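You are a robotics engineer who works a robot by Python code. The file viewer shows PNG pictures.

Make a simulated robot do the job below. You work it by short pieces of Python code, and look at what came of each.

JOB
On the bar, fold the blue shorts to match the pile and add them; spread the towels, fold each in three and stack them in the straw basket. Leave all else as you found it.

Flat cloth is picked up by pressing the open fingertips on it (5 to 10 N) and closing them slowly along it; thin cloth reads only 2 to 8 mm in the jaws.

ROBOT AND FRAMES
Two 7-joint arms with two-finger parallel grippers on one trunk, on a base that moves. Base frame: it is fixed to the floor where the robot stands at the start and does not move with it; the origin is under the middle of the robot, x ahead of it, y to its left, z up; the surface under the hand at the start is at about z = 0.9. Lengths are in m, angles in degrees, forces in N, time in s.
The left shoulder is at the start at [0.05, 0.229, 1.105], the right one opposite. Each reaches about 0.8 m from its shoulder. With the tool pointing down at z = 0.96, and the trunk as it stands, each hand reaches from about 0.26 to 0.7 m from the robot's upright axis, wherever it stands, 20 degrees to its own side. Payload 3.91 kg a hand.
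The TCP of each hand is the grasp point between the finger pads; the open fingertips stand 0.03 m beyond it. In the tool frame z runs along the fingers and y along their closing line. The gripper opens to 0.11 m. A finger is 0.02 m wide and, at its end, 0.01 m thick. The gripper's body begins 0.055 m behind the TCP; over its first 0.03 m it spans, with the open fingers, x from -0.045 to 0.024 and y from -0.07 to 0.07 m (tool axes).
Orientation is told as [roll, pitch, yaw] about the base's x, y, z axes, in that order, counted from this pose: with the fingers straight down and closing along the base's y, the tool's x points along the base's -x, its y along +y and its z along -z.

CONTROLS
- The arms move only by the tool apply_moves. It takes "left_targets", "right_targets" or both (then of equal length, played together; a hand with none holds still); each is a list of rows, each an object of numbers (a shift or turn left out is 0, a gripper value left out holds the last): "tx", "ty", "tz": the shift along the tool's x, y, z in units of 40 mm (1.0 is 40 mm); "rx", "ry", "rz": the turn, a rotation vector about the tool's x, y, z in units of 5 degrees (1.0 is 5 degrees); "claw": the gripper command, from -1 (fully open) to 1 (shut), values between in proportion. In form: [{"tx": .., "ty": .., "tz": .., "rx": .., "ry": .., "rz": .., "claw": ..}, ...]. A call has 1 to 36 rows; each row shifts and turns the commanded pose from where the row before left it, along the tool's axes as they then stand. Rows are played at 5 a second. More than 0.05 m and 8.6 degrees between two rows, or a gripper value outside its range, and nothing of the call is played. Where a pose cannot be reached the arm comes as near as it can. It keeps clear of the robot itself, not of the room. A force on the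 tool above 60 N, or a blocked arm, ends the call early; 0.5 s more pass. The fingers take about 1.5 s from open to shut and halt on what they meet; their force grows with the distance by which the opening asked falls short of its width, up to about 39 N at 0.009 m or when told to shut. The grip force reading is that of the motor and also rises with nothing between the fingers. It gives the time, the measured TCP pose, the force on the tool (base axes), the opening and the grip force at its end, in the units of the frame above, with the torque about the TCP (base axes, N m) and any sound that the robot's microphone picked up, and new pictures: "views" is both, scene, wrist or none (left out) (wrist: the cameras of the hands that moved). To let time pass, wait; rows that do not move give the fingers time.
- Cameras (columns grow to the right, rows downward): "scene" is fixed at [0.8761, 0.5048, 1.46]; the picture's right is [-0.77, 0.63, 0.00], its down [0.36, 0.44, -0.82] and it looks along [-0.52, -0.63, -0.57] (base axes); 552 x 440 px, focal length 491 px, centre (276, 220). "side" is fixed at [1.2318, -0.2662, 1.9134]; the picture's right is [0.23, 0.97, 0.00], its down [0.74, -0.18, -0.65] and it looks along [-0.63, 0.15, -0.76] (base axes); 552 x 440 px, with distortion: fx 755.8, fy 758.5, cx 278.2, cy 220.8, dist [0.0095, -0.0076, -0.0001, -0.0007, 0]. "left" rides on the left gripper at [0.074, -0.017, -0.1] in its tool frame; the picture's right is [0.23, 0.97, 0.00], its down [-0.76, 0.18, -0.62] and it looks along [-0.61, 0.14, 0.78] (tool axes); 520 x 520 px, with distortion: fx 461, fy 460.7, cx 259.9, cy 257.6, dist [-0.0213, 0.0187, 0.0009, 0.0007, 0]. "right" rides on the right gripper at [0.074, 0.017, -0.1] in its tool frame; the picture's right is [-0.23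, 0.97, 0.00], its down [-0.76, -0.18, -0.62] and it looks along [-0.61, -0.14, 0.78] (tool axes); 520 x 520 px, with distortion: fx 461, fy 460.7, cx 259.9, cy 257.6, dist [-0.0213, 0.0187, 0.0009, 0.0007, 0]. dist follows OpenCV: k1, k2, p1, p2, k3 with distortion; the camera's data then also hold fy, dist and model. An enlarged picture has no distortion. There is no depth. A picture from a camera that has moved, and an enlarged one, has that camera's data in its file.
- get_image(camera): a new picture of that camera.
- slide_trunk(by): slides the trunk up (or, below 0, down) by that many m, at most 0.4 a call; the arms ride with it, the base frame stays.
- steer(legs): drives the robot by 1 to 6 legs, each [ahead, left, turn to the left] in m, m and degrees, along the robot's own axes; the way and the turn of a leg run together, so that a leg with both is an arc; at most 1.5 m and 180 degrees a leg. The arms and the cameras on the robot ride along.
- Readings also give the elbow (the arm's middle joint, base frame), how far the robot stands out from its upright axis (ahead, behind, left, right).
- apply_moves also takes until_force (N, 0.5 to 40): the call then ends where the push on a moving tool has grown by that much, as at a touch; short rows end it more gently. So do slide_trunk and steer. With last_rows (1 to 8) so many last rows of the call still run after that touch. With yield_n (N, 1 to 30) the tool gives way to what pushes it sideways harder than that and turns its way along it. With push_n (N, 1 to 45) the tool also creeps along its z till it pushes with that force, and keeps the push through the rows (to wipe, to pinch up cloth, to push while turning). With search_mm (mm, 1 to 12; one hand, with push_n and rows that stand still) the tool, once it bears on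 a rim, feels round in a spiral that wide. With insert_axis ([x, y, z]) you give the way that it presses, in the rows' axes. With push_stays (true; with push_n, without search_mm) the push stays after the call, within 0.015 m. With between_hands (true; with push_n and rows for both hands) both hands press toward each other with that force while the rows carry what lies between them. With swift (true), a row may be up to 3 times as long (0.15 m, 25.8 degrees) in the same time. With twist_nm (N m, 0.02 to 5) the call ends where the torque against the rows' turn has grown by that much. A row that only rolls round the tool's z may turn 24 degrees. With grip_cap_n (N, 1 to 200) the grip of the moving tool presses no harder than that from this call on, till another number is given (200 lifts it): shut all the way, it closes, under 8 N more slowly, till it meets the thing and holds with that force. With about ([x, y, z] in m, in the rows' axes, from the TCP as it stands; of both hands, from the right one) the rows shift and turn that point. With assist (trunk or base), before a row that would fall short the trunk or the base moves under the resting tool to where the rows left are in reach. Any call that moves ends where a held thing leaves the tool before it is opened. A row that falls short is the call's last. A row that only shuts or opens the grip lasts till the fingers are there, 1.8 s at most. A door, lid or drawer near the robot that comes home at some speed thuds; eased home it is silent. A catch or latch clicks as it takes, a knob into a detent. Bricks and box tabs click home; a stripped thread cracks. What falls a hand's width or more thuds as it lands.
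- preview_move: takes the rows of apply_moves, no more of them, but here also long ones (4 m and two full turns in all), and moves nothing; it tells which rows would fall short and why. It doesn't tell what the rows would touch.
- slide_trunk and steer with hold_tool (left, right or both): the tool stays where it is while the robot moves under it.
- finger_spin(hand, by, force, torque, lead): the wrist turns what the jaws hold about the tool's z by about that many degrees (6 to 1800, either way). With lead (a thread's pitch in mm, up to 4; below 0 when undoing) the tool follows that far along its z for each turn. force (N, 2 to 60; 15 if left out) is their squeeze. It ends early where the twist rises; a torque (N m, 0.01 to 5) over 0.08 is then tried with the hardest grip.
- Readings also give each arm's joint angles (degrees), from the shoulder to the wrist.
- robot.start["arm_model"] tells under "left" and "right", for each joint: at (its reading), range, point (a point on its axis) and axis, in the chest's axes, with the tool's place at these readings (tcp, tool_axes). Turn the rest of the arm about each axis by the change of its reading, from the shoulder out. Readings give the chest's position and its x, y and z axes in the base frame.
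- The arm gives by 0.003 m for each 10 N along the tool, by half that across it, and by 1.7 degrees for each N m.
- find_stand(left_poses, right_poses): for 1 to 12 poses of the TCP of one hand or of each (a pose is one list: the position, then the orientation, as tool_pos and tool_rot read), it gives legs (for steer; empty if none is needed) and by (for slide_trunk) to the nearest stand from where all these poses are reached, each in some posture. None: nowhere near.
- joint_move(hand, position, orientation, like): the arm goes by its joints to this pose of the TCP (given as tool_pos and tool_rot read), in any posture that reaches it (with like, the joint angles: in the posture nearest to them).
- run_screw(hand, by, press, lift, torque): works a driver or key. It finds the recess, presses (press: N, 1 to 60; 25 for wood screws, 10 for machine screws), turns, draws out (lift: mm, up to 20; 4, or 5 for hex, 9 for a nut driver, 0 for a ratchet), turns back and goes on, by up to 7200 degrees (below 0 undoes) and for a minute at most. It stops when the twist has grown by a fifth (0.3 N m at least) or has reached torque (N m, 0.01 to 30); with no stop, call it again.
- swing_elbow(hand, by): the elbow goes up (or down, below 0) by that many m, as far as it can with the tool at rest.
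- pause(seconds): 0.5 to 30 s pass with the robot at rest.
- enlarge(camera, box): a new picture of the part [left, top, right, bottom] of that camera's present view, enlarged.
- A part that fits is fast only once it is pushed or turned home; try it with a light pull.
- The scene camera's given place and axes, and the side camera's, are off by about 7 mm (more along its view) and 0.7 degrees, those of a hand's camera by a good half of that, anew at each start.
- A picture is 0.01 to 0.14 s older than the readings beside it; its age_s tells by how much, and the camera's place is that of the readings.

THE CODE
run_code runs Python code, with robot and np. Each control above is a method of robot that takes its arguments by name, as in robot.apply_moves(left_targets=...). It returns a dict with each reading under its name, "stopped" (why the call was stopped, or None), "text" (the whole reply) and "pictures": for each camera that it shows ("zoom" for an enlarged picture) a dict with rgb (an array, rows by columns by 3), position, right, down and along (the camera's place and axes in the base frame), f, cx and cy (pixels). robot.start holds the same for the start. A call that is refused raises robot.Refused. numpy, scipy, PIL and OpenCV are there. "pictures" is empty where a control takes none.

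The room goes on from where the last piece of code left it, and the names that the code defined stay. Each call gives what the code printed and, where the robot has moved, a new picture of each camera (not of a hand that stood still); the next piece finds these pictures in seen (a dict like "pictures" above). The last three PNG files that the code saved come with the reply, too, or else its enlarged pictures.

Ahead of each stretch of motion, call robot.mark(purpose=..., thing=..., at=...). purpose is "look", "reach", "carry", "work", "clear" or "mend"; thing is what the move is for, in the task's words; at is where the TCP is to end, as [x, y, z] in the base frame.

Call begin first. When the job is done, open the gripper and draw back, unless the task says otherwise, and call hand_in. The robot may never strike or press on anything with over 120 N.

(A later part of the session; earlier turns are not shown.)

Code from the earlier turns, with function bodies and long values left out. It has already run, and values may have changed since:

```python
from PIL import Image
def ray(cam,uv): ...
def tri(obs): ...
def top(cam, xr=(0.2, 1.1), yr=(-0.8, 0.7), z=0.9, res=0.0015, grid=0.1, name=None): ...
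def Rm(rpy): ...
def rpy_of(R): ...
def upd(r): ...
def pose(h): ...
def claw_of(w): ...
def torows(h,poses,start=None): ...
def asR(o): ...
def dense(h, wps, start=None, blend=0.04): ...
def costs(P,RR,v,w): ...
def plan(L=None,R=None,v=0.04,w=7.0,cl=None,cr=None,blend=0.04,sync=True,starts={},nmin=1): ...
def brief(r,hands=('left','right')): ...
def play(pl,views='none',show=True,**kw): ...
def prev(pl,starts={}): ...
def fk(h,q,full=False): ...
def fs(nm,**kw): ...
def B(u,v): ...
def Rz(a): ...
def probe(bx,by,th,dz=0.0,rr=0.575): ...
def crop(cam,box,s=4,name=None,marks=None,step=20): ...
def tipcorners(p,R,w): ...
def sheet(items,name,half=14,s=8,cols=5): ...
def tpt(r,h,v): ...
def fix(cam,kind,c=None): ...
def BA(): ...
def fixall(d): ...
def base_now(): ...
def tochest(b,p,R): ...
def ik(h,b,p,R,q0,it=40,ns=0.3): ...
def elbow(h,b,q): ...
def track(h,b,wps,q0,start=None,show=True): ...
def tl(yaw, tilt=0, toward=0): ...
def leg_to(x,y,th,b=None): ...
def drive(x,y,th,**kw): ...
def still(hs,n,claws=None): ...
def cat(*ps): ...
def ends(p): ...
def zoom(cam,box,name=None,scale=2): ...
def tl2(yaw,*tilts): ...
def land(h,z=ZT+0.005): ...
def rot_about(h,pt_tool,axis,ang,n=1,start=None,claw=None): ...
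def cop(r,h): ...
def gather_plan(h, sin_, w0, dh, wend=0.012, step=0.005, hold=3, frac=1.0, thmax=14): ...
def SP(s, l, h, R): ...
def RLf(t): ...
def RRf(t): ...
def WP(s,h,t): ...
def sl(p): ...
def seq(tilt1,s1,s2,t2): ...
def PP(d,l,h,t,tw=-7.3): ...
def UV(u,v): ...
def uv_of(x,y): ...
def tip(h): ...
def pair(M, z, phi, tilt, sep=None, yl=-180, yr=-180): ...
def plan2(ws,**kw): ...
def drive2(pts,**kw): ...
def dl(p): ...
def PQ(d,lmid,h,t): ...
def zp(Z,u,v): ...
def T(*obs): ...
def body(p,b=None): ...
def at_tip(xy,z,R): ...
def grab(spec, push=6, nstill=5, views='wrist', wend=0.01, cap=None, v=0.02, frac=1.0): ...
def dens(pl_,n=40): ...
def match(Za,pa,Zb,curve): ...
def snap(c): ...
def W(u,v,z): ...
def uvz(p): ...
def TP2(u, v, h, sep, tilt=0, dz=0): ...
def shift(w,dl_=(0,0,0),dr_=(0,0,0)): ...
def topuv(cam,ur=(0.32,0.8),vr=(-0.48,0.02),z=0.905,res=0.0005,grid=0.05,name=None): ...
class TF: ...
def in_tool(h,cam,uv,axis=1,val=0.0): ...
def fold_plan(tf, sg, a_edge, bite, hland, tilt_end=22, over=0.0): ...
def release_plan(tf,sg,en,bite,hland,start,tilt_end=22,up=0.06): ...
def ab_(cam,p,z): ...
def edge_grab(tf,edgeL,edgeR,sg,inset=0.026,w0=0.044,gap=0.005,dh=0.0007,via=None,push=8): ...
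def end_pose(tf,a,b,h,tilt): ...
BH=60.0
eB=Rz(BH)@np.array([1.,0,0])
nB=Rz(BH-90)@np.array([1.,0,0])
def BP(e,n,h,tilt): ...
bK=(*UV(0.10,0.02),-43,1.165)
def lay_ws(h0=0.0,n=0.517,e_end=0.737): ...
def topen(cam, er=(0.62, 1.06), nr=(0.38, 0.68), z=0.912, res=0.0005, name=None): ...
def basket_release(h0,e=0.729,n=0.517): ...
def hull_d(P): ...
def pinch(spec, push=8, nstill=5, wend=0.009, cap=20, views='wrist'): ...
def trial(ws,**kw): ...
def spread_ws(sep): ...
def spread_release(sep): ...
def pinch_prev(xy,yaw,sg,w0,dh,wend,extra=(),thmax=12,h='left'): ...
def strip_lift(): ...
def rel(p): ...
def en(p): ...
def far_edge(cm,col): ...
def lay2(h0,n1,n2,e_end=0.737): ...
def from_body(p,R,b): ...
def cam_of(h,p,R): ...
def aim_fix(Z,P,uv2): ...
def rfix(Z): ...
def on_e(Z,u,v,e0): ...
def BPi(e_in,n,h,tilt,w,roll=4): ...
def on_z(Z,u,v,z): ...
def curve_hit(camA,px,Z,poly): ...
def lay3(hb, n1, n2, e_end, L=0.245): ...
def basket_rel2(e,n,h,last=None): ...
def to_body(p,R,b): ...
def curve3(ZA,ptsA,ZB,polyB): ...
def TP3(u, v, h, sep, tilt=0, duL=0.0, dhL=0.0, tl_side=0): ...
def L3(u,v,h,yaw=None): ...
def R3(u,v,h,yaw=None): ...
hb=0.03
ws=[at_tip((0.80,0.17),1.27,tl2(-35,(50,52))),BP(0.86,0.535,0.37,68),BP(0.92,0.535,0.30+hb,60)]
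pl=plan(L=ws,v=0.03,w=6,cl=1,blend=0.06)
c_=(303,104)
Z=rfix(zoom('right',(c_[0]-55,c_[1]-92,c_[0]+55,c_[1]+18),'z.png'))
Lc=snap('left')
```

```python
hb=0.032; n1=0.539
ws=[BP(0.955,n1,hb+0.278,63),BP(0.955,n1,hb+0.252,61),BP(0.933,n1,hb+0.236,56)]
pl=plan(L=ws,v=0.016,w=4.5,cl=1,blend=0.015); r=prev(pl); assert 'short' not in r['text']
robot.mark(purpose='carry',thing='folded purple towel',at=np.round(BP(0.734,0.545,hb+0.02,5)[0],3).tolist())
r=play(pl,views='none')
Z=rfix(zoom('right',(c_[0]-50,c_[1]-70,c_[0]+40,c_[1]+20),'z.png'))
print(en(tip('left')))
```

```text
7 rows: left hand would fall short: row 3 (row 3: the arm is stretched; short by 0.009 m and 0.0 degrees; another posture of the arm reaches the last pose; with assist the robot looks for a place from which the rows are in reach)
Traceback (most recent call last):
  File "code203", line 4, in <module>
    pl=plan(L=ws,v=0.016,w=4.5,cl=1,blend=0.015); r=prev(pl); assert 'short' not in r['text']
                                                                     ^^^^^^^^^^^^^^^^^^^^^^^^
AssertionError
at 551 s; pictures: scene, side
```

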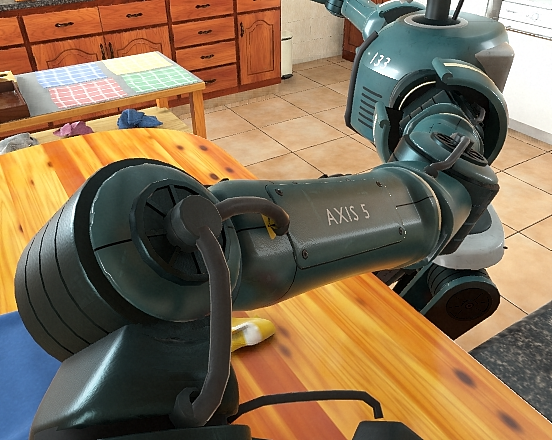

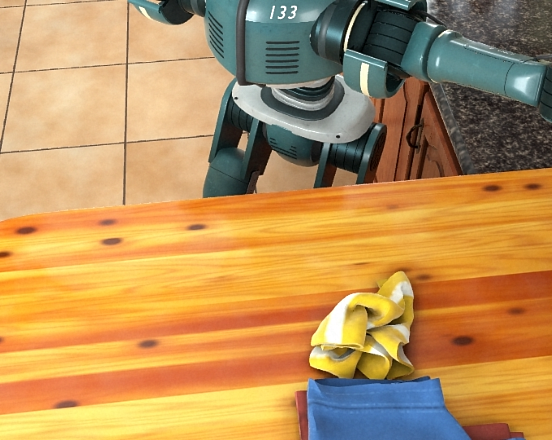

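```python
ws=[BP(0.948,n1,hb+0.278,66),BP(0.953,n1,hb+0.250,66),BP(0.932,n1,hb+0.233,59)]
pl=plan(L=ws,v=0.016,w=4.5,cl=1,blend=0.015); r=prev(pl); assert 'short' not in r['text']
robot.mark(purpose='carry',thing='folded purple towel',at=np.round(BP(0.734,0.545,hb+0.02,5)[0],3).tolist())
r=play(pl,views='none')
Z=rfix(zoom('right',(c_[0]-50,c_[1]-70,c_[0]+40,c_[1]+20),'z.png'))
print(en(tip('left')))
```

```text
7 rows: every row is in reach
t=553.1 stopped=None
 left p=[0.9204, 0.5146, 1.1887] r=[59.1, -0.2, -29.9] F=[-0.5, -1.1, 0.6] w=0.0090 g=17.7 j=[129, 77, -113, 29, 33, -68, -34]
 base [0.1024, 0.0119, -42.9] chest [0.1036, 0.0129, 1.1662]
  > left joints allow a turn about the tool's z of: [140.0, -210.0]
  > stops so far: 2, the hardest at 105 N
[0.9316 0.5398 1.1733]
at 553 s; pictures: scene, left, side, z.png
```

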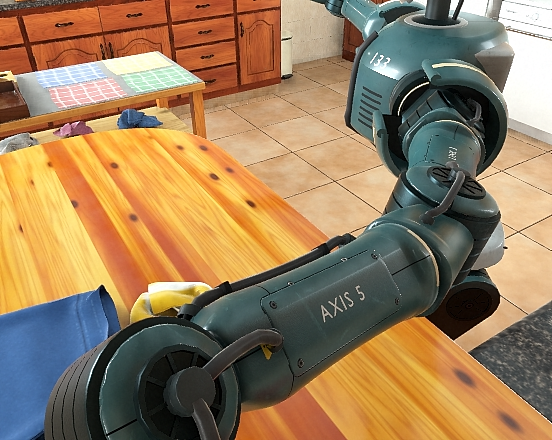

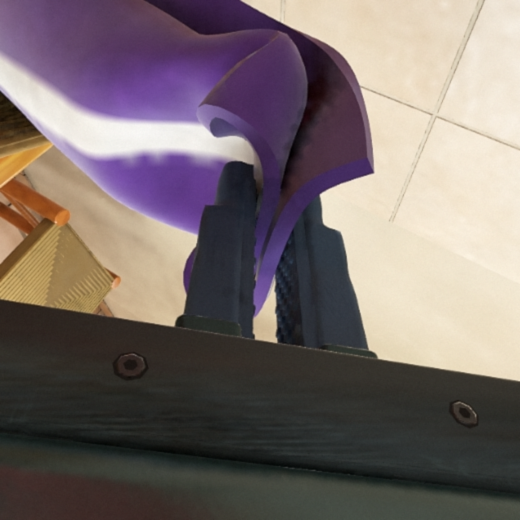

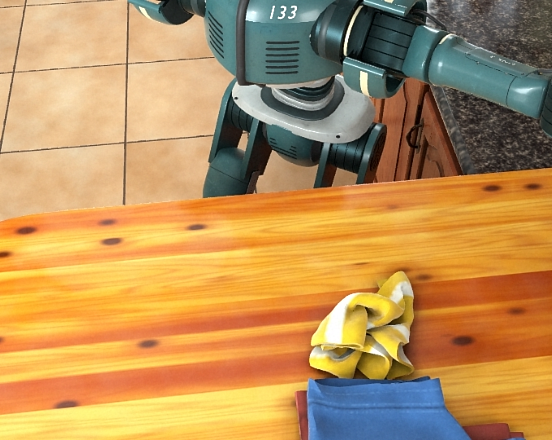

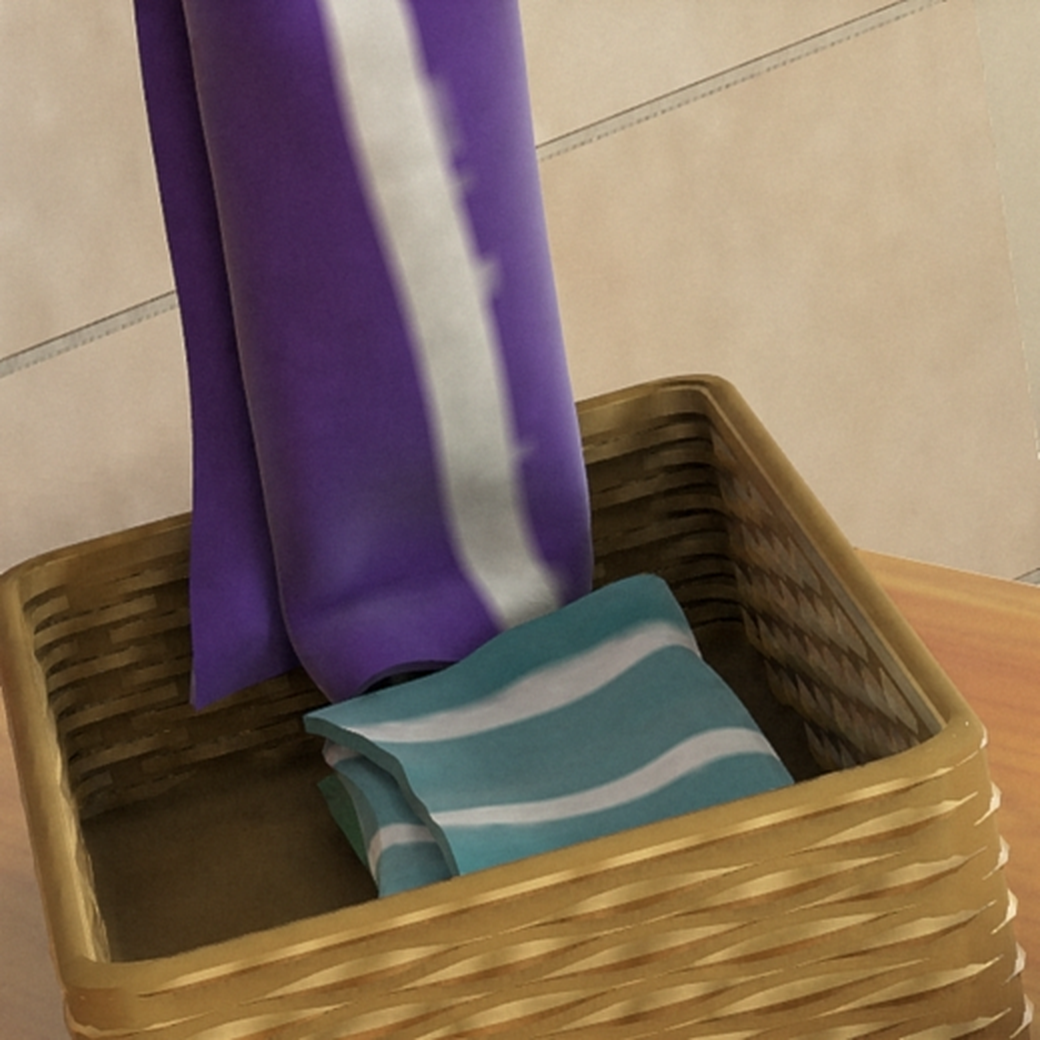

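```python
for nm,p in(('flap corner',(198,710)),('fold1',(300,655)),('right',(592,570))):
    print(nm,[on_e(Z,*p,e0) for e0 in(0.96,0.98,1.0)])
e_end=0.736; n2=0.546
full=lay3(hb,n1+0.001,n2,e_end,L=0.248)
ws=full[3:6]
pl=plan(L=ws,v=0.016,w=4.5,cl=1,blend=0.015); r=prev(pl); assert 'short' not in r['text']
r=play(pl,views='none')
Z=rfix(zoom('right',(c_[0]-50,c_[1]-70,c_[0]+40,c_[1]+20),'z.png'))
print(en(tip('left')))
```

```text
flap corner [array([0.96  , 0.4698, 0.9473]), array([0.98  , 0.4706, 0.9416]), array([1.    , 0.4713, 0.9359])]
fold1 [array([0.96  , 0.4997, 0.9544]), array([0.98  , 0.5008, 0.9488]), array([1.    , 0.502 , 0.9432])]
right [array([0.96  , 0.5804, 0.956 ]), array([0.98  , 0.5826, 0.9504]), array([1.    , 0.5849, 0.9448])]
13 rows: every row is in reach
t=556.6 stopped=None
 left p=[0.8543, 0.3926, 1.0691] r=[17.6, 0.2, -29.9] F=[0.0, -0.7, 0.3] w=0.0090 g=18.2 j=[122, 86, -105, 49, 65, -96, -28]
 base [0.1024, 0.0119, -42.9] chest [0.1035, 0.0128, 1.1662]
  > left joints allow a turn about the tool's z of: [140.0, -200.0]
  > stops so far: 2, the hardest at 105 N
[0.7762 0.5434 1.0405]
at 557 s; pictures: scene, left, side, z.png
```

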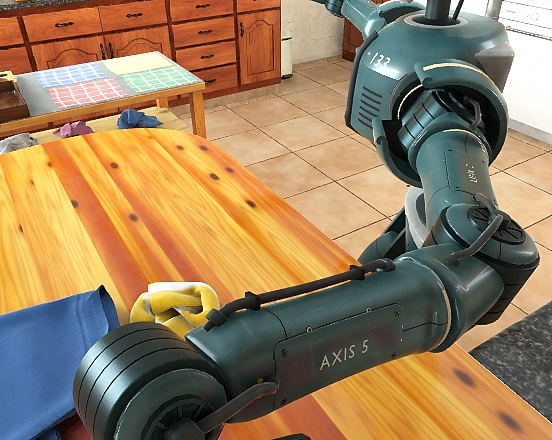

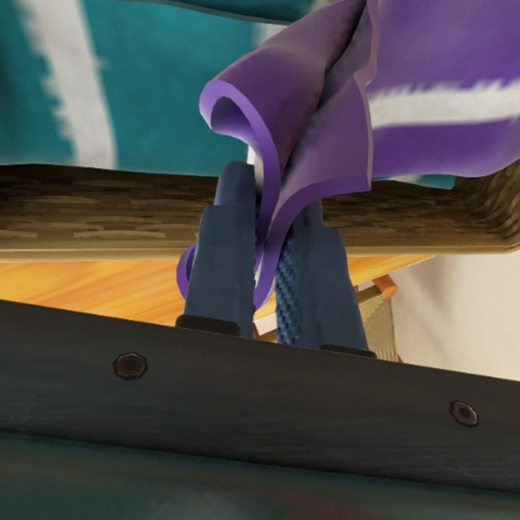

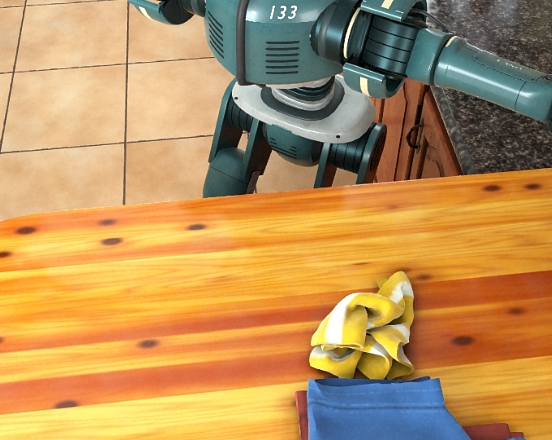

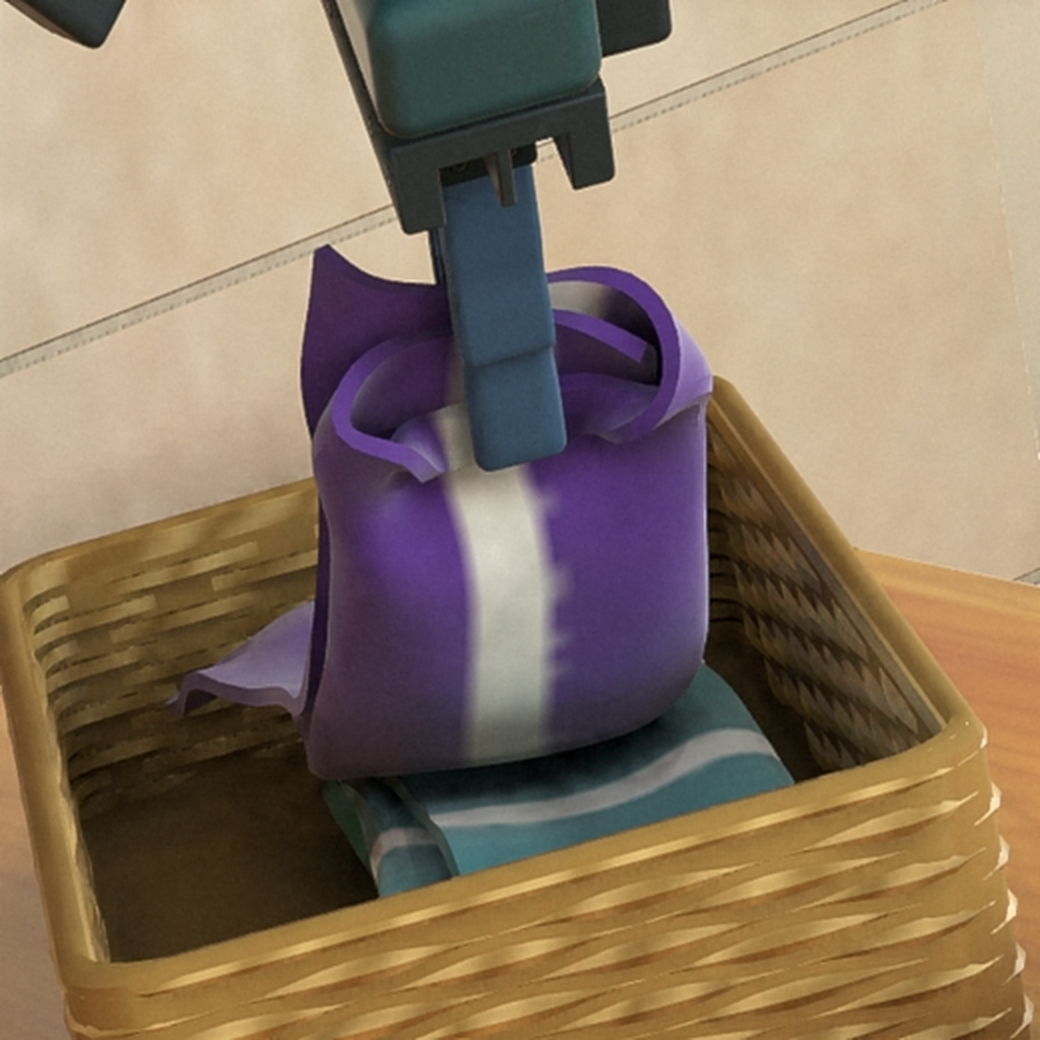

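```python
Lc=snap('left'); Image.fromarray(Lc['rgb']).resize((1040,1040),Image.LANCZOS).save('l.png')
topen(Lc,z=0.945,name='t.png')
Z3=rfix(zoom('right',(c_[0]-45,c_[1]-35,c_[0]+5,c_[1]+15),'z3.png'))
for nm,p in(('flap corner',(168,708)),('flap hump',(190,680)),('flap',(300,705)),('left edge',(312,765))):
    print(nm,[on_e(Z,*p,e0) for e0 in(0.85,0.92,0.96,0.98,1.0,1.02)])
```

```text
flap corner [array([0.85  , 0.4585, 0.9811]), array([0.92  , 0.4608, 0.9613]), array([0.96 , 0.462, 0.95 ]), array([0.98  , 0.4626, 0.9443]), array([1.    , 0.4633, 0.9387]), array([1.02  , 0.4639, 0.933 ])]
flap hump [array([0.85  , 0.4654, 0.9864]), array([0.92  , 0.468 , 0.9668]), array([0.96  , 0.4694, 0.9557]), array([0.98  , 0.4701, 0.9501]), array([1.    , 0.4709, 0.9445]), array([1.02  , 0.4716, 0.9389])]
flap [array([0.85  , 0.4907, 0.9734]), array([0.92  , 0.4946, 0.9532]), array([0.96  , 0.4968, 0.9417]), array([0.98  , 0.4979, 0.9359]), array([1.    , 0.4991, 0.9301]), array([1.02  , 0.5002, 0.9243])]
left edge [array([0.85  , 0.4906, 0.9583]), array([0.92  , 0.4944, 0.9373]), array([0.96  , 0.4967, 0.9253]), array([0.98  , 0.4978, 0.9193]), array([1.    , 0.4989, 0.9133]), array([1.02  , 0.5   , 0.9073])]
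at 557 s; pictures: l.png, t.png, z3.png
```

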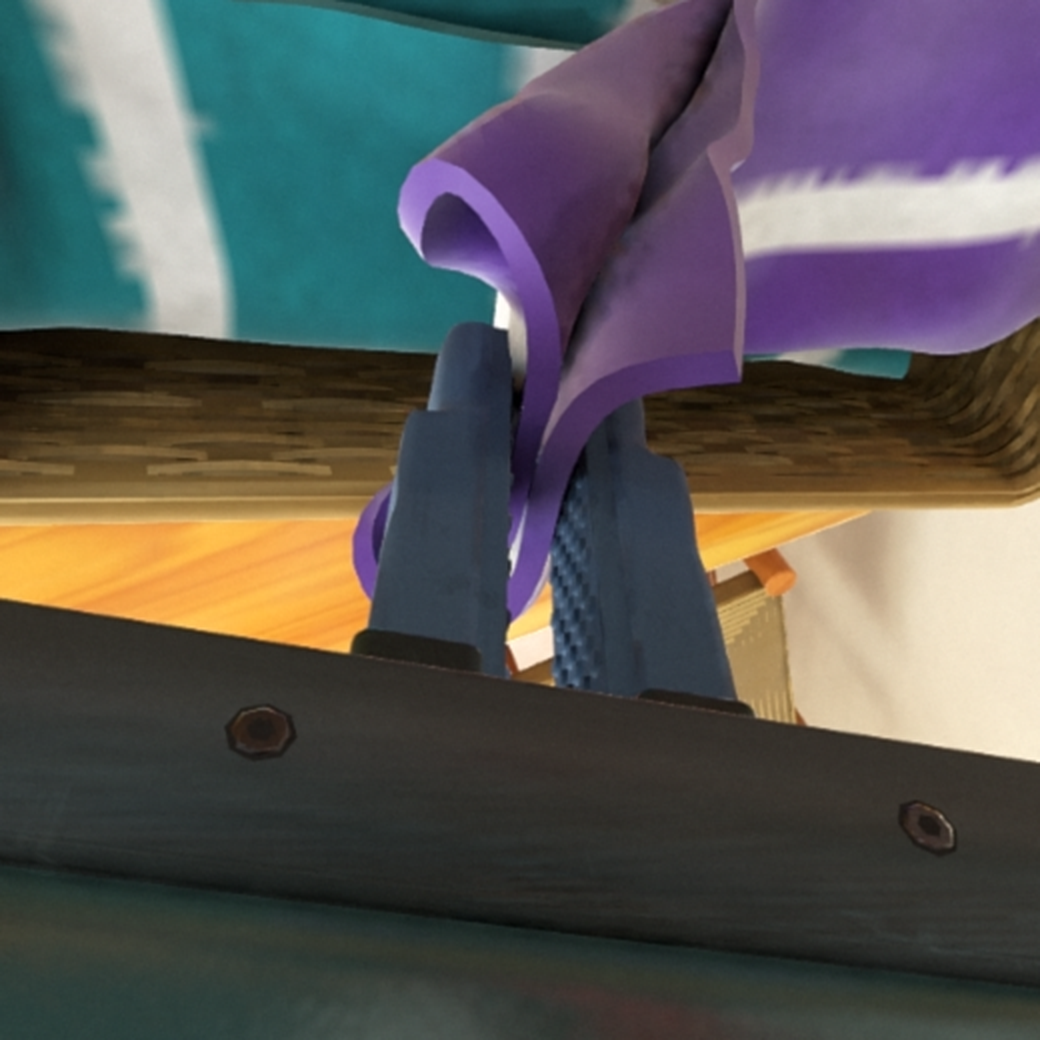

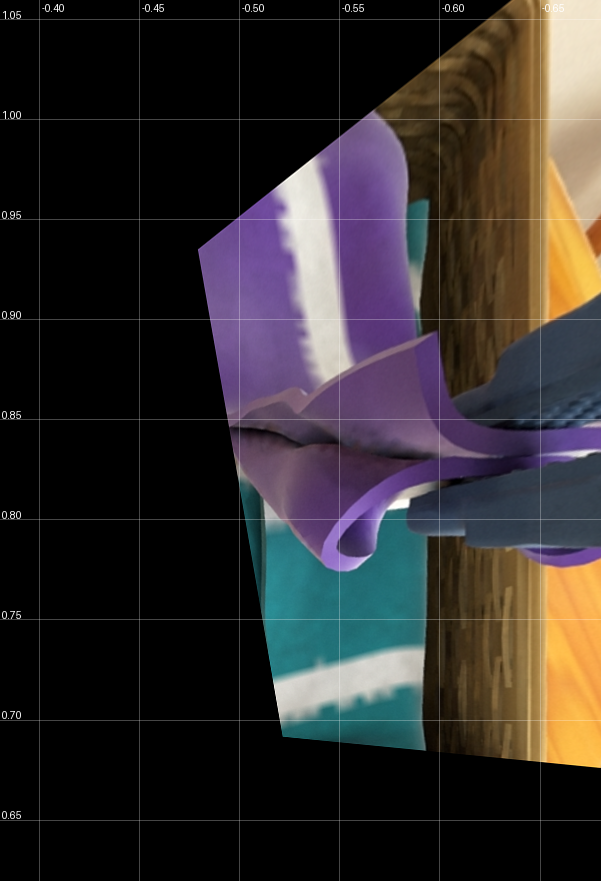

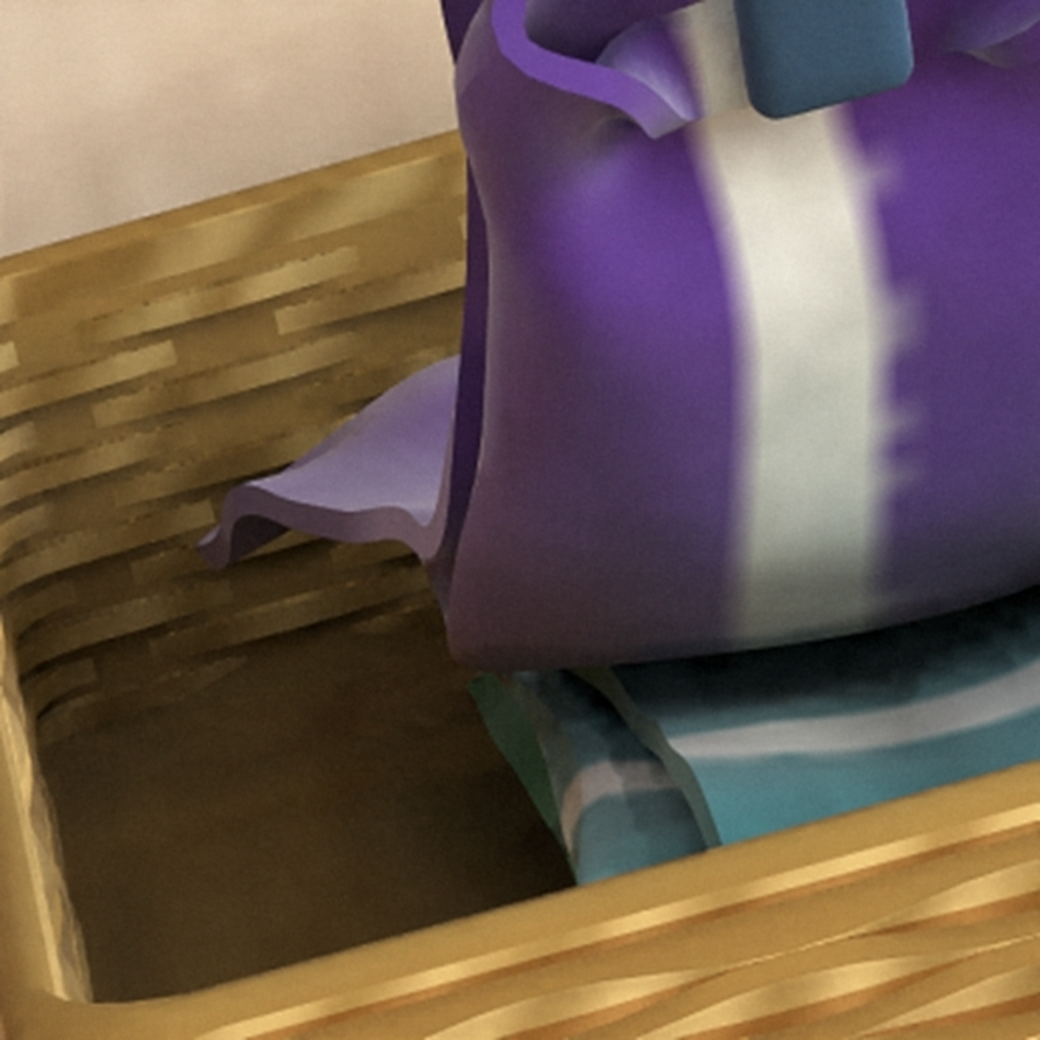

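```python
def BPy(e,n,h,tilt,dy): return at_tip((e*eB+n*nB)[:2],0.908+h,tl2(BH-90+dy,(tilt,BH+dy)))
ws=[BPy(0.825,0.541,hb+0.15,30,0),BPy(0.87,0.539,hb+0.195,42,0),BPy(0.918,0.538,hb+0.245,53,-4),BPy(0.922,0.538,hb+0.282,58,-16),BPy(0.920,0.538,hb+0.285,58,-32)]
pl=plan(L=ws,v=0.018,w=4.5,cl=1,blend=0.015); r=prev(pl); assert 'short' not in r['text']
robot.mark(purpose='mend',thing='folded purple towel',at=np.round(ws[-1][0],3).tolist())
r=play(pl,views='none')
Z=rfix(zoom('right',(c_[0]-50,c_[1]-70,c_[0]+40,c_[1]+20),'z.png'))
Z2=rfix(zoom('right',(c_[0]-75,0,c_[0]+55,130),'z2.png'))
print(en(tip('left')))
```

```text
18 rows: every row is in reach
t=560.8 stopped=None
 left p=[0.9028, 0.5159, 1.2405] r=[58.3, -0.3, -61.7] F=[-0.7, -0.9, 0.0] w=0.0090 g=17.0 j=[141, 90, -89, 47, 36, -68, -77]
 base [0.1024, 0.0119, -42.9] chest [0.1036, 0.0129, 1.1662]
  > left joints allow a turn about the tool's z of: [90.0, -250.0]
  > stops so far: 2, the hardest at 105 N
[0.9199 0.5374 1.2247]
at 562 s; pictures: scene, left, side, z.png, z2.png
```

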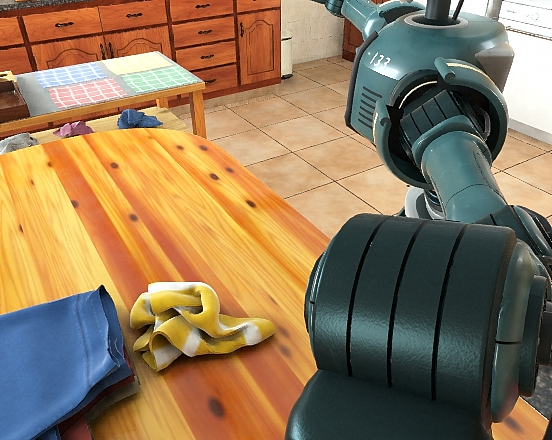

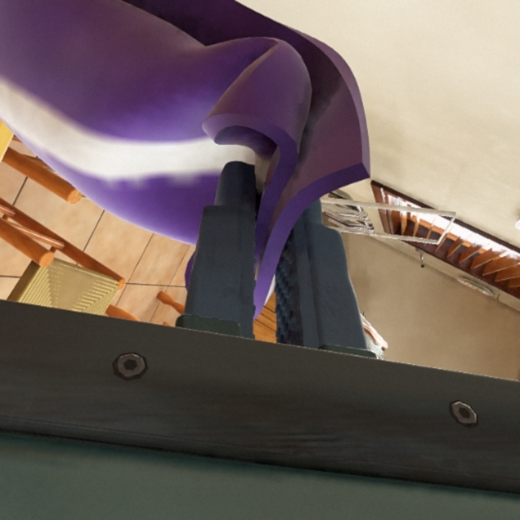

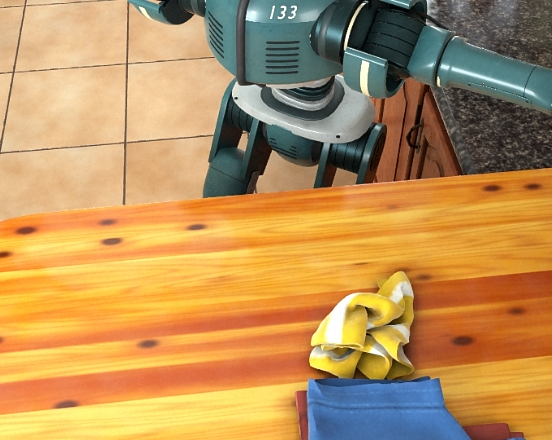

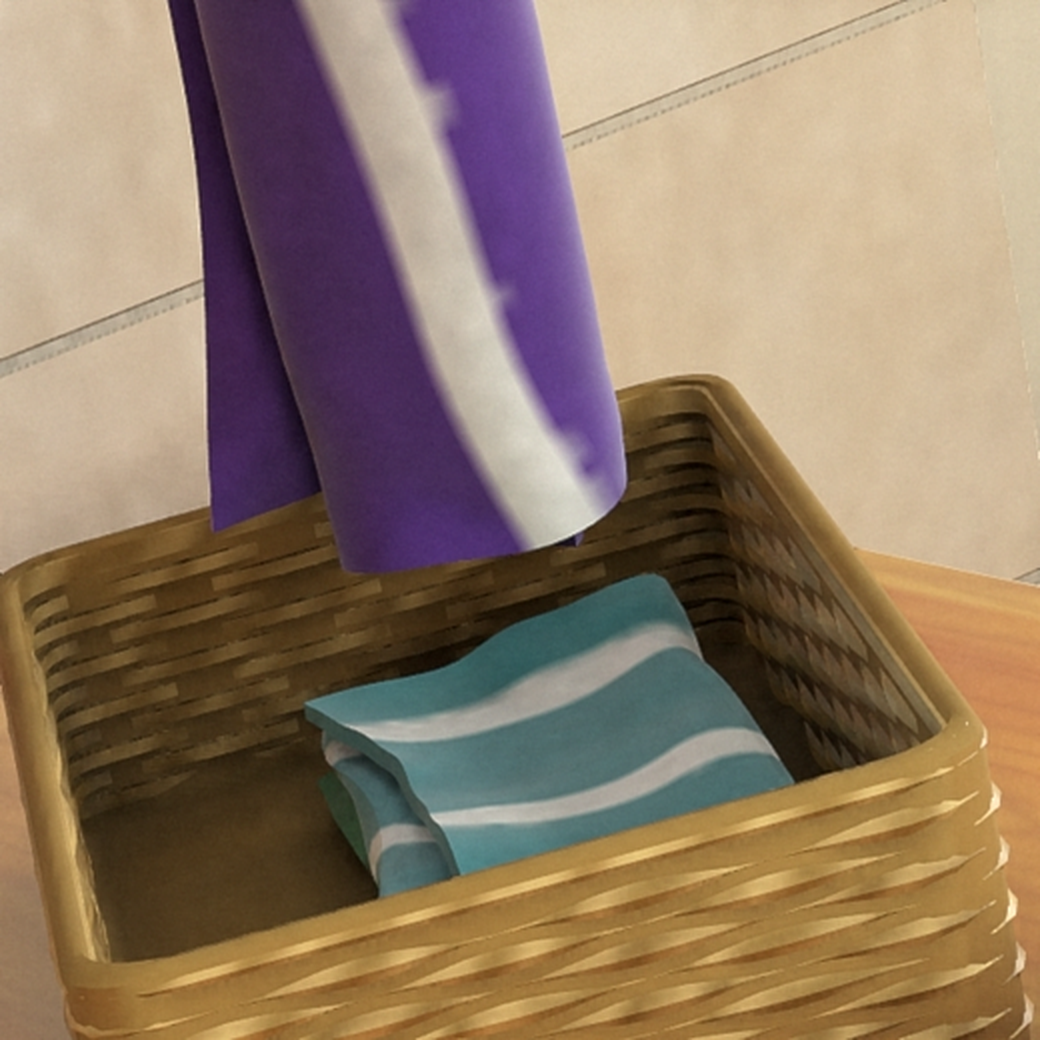

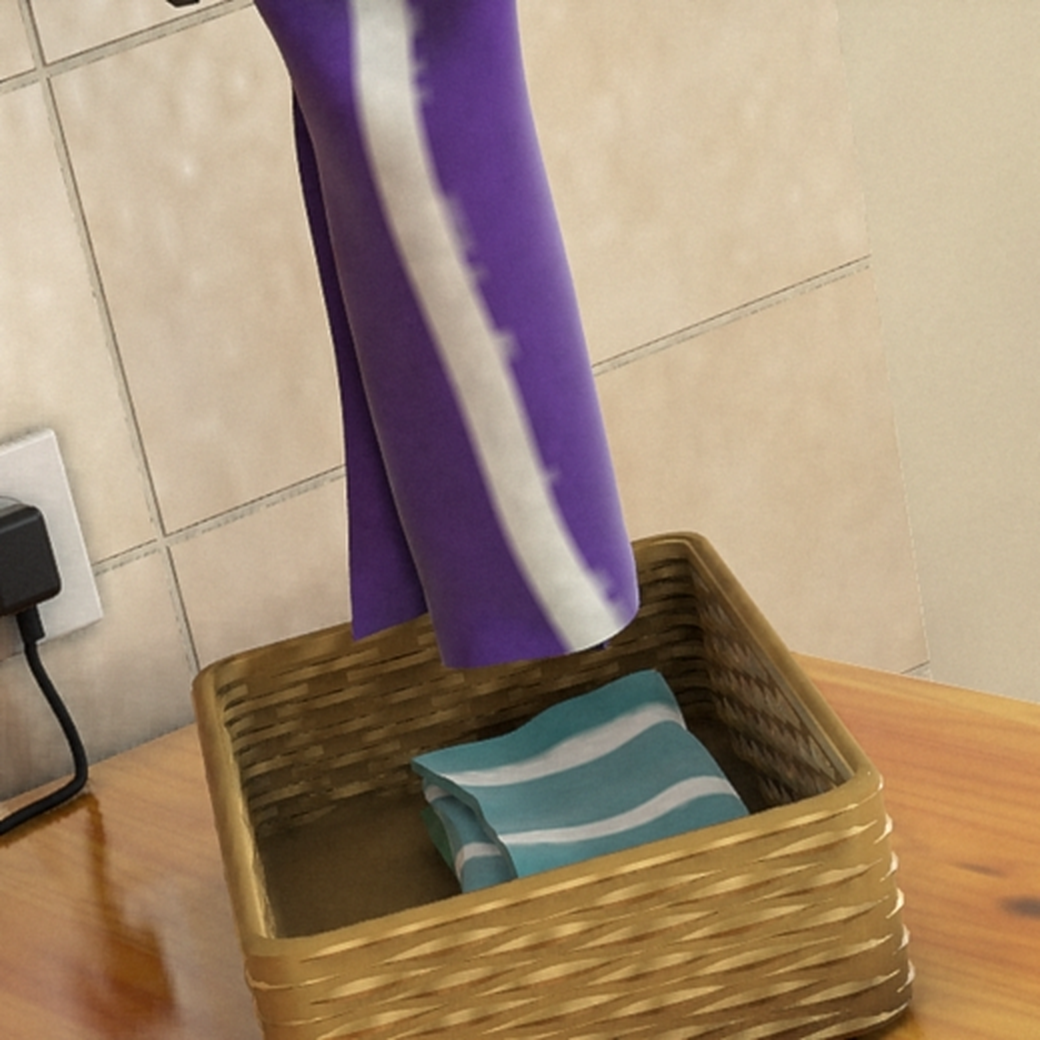

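```python
for nm,p in(('flap corner',(213,531)),('fold1',(345,568)),('stripe',(565,537)),('right',(626,480)),('inner corner',(579,547))):
    print(nm,[on_e(Z,*p,e0) for e0 in(0.92,0.94,0.96,0.98)])
print('teal L',on_e(Z,306,707,0.96),'teal R',on_e(Z,660,577,0.96))
```

```text
flap corner [array([0.92  , 0.4819, 1.0017]), array([0.94  , 0.4828, 0.9966]), array([0.96  , 0.4837, 0.9915]), array([0.98  , 0.4847, 0.9865])]
fold1 [array([0.92  , 0.5131, 0.9841]), array([0.94  , 0.5145, 0.9788]), array([0.96  , 0.5159, 0.9734]), array([0.98  , 0.5172, 0.9681])]
stripe [array([0.92  , 0.5703, 0.9772]), array([0.94  , 0.5725, 0.9717]), array([0.96  , 0.5747, 0.9663]), array([0.98  , 0.5768, 0.9609])]
right [array([0.92  , 0.5882, 0.9871]), array([0.94  , 0.5907, 0.9818]), array([0.96  , 0.5931, 0.9765]), array([0.98  , 0.5956, 0.9712])]
inner corner [array([0.92  , 0.5734, 0.9738]), array([0.94  , 0.5756, 0.9683]), array([0.96  , 0.5778, 0.9628]), array([0.98  , 0.5801, 0.9573])]
teal L [0.96   0.4982 0.9407] teal R [0.96   0.5977 0.9497]
at 562 s; pictures: none, as the robot has not moved
```

```python
e_end=0.730
ws=[BPy(0.930,0.544,hb+0.262,58,-35),BPy(0.927,0.545,hb+0.247,57,-35),BPy(0.900,0.547,hb+0.228,51,-31),BPy(e_end+0.122,0.548,hb+0.19,41,-22),BPy(e_end+0.082,0.548,hb+0.15,30,-11),BPy(e_end+0.041,0.548,hb+0.10,18,-2)]
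pl=plan(L=ws,v=0.016,w=4.5,cl=1,blend=0.015); r=prev(pl); assert 'short' not in r['text']
robot.mark(purpose='carry',thing='folded purple towel',at=np.round(BP(e_end,0.548,hb+0.02,5)[0],3).tolist())
r=play(pl,views='none')
Z=rfix(zoom('right',(c_[0]-50,c_[1]-70,c_[0]+40,c_[1]+20),'z.png'))
Lc=snap('left'); topen(Lc,z=0.953,name='t.png')
print(en(tip('left')))
```

```text
17 rows: every row is in reach
t=565.6 stopped=None
 left p=[0.8539, 0.3867, 1.069] r=[18.0, 0.1, -32.3] F=[-0.4, -0.4, 0.4] w=0.0090 g=17.7 j=[118, 87, -101, 52, 64, -96, -29]
 base [0.1024, 0.0119, -42.9] chest [0.1035, 0.0128, 1.1662]
  > left joints allow a turn about the tool's z of: [140.0, -200.0]
  > stops so far: 2, the hardest at 105 N
[0.7711 0.5465 1.0405]
at 566 s; pictures: scene, left, side, z.png, t.png
```

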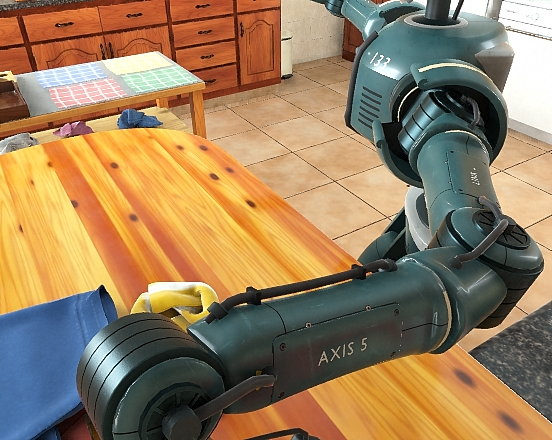

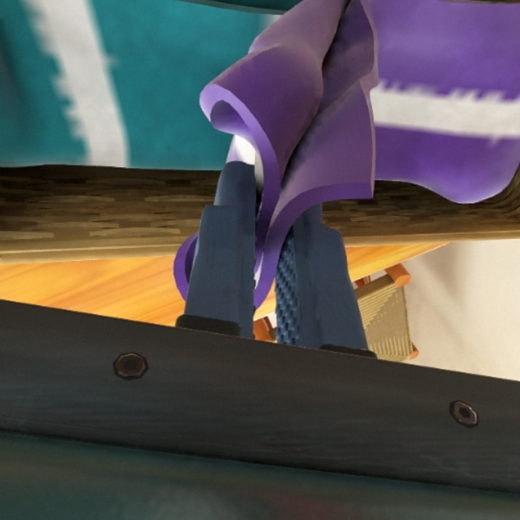

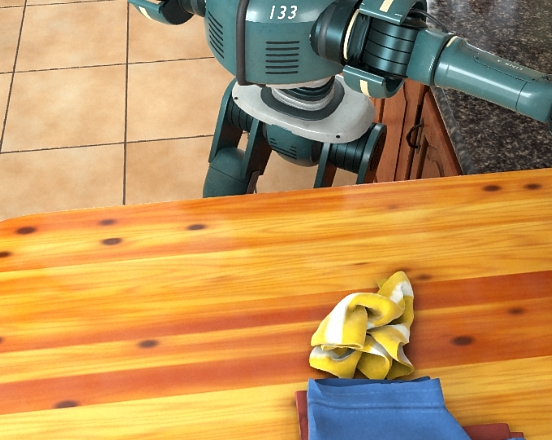

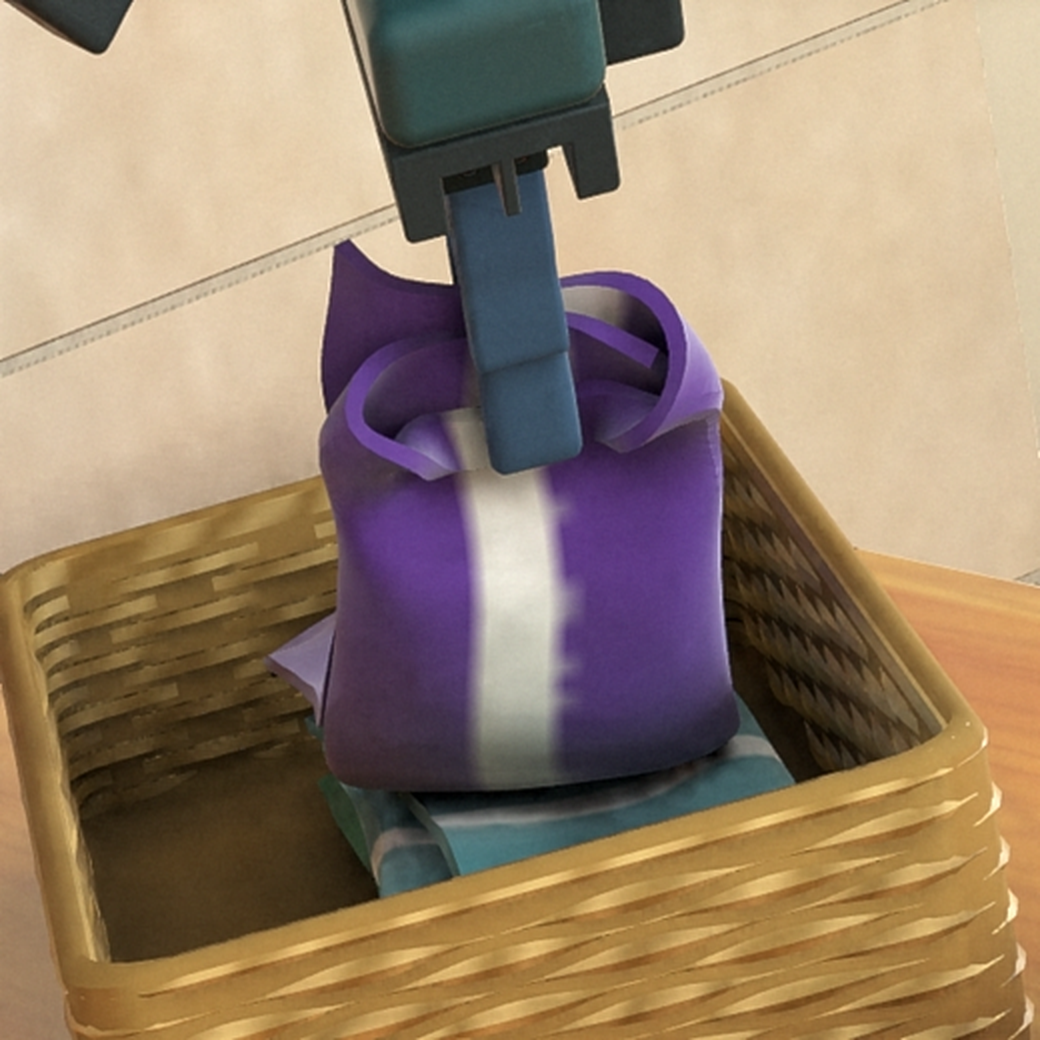

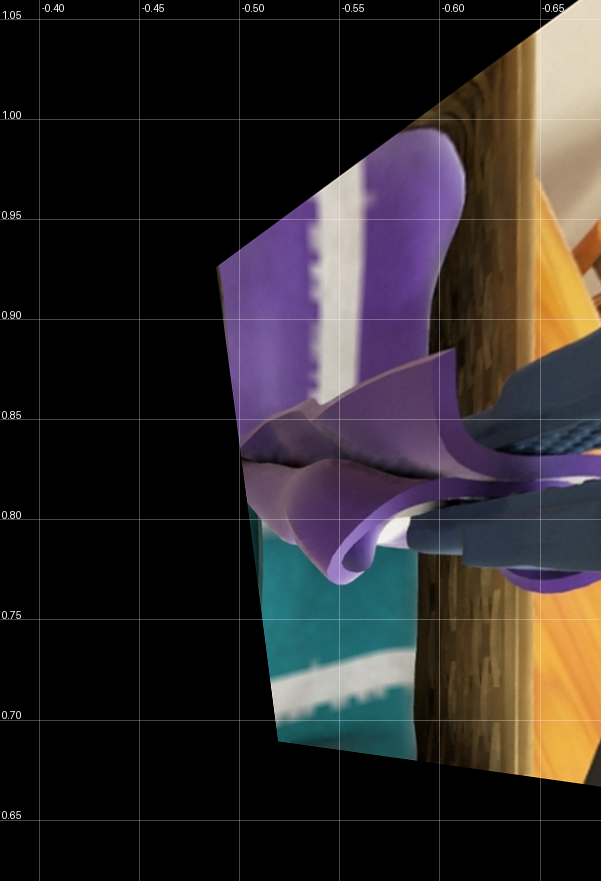

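```python
e_end=0.732
ws=[BP(e_end+0.012,0.547,hb+0.05,9),BP(e_end+0.001,0.546,hb+0.021,5)]
pl=plan(L=ws,v=0.014,w=4.5,cl=1,blend=0.015); r=prev(pl); assert 'short' not in r['text']
r=play(pl,views='none')
Z=rfix(zoom('right',(c_[0]-50,c_[1]-70,c_[0]+40,c_[1]+20),'z.png'))
Lc=snap('left'); Image.fromarray(Lc['rgb']).resize((1040,1040),Image.LANCZOS).save('l.png')
print(en(tip('left')))
```

```text
8 rows: every row is in reach
t=567.7 stopped=None
 left p=[0.8383, 0.3601, 0.9913] r=[4.8, -0.1, -29.9] F=[-0.2, -0.7, 0.8] w=0.0090 g=17.4 j=[107, 88, -104, 50, 85, -90, -25]
 base [0.1024, 0.0119, -42.9] chest [0.1034, 0.0128, 1.1662]
  > left joints allow a turn about the tool's z of: [140.0, -190.0]
  > stops so far: 2, the hardest at 105 N
[0.7335 0.546  0.9614]
at 568 s; pictures: scene, left, side, z.png, l.png
```

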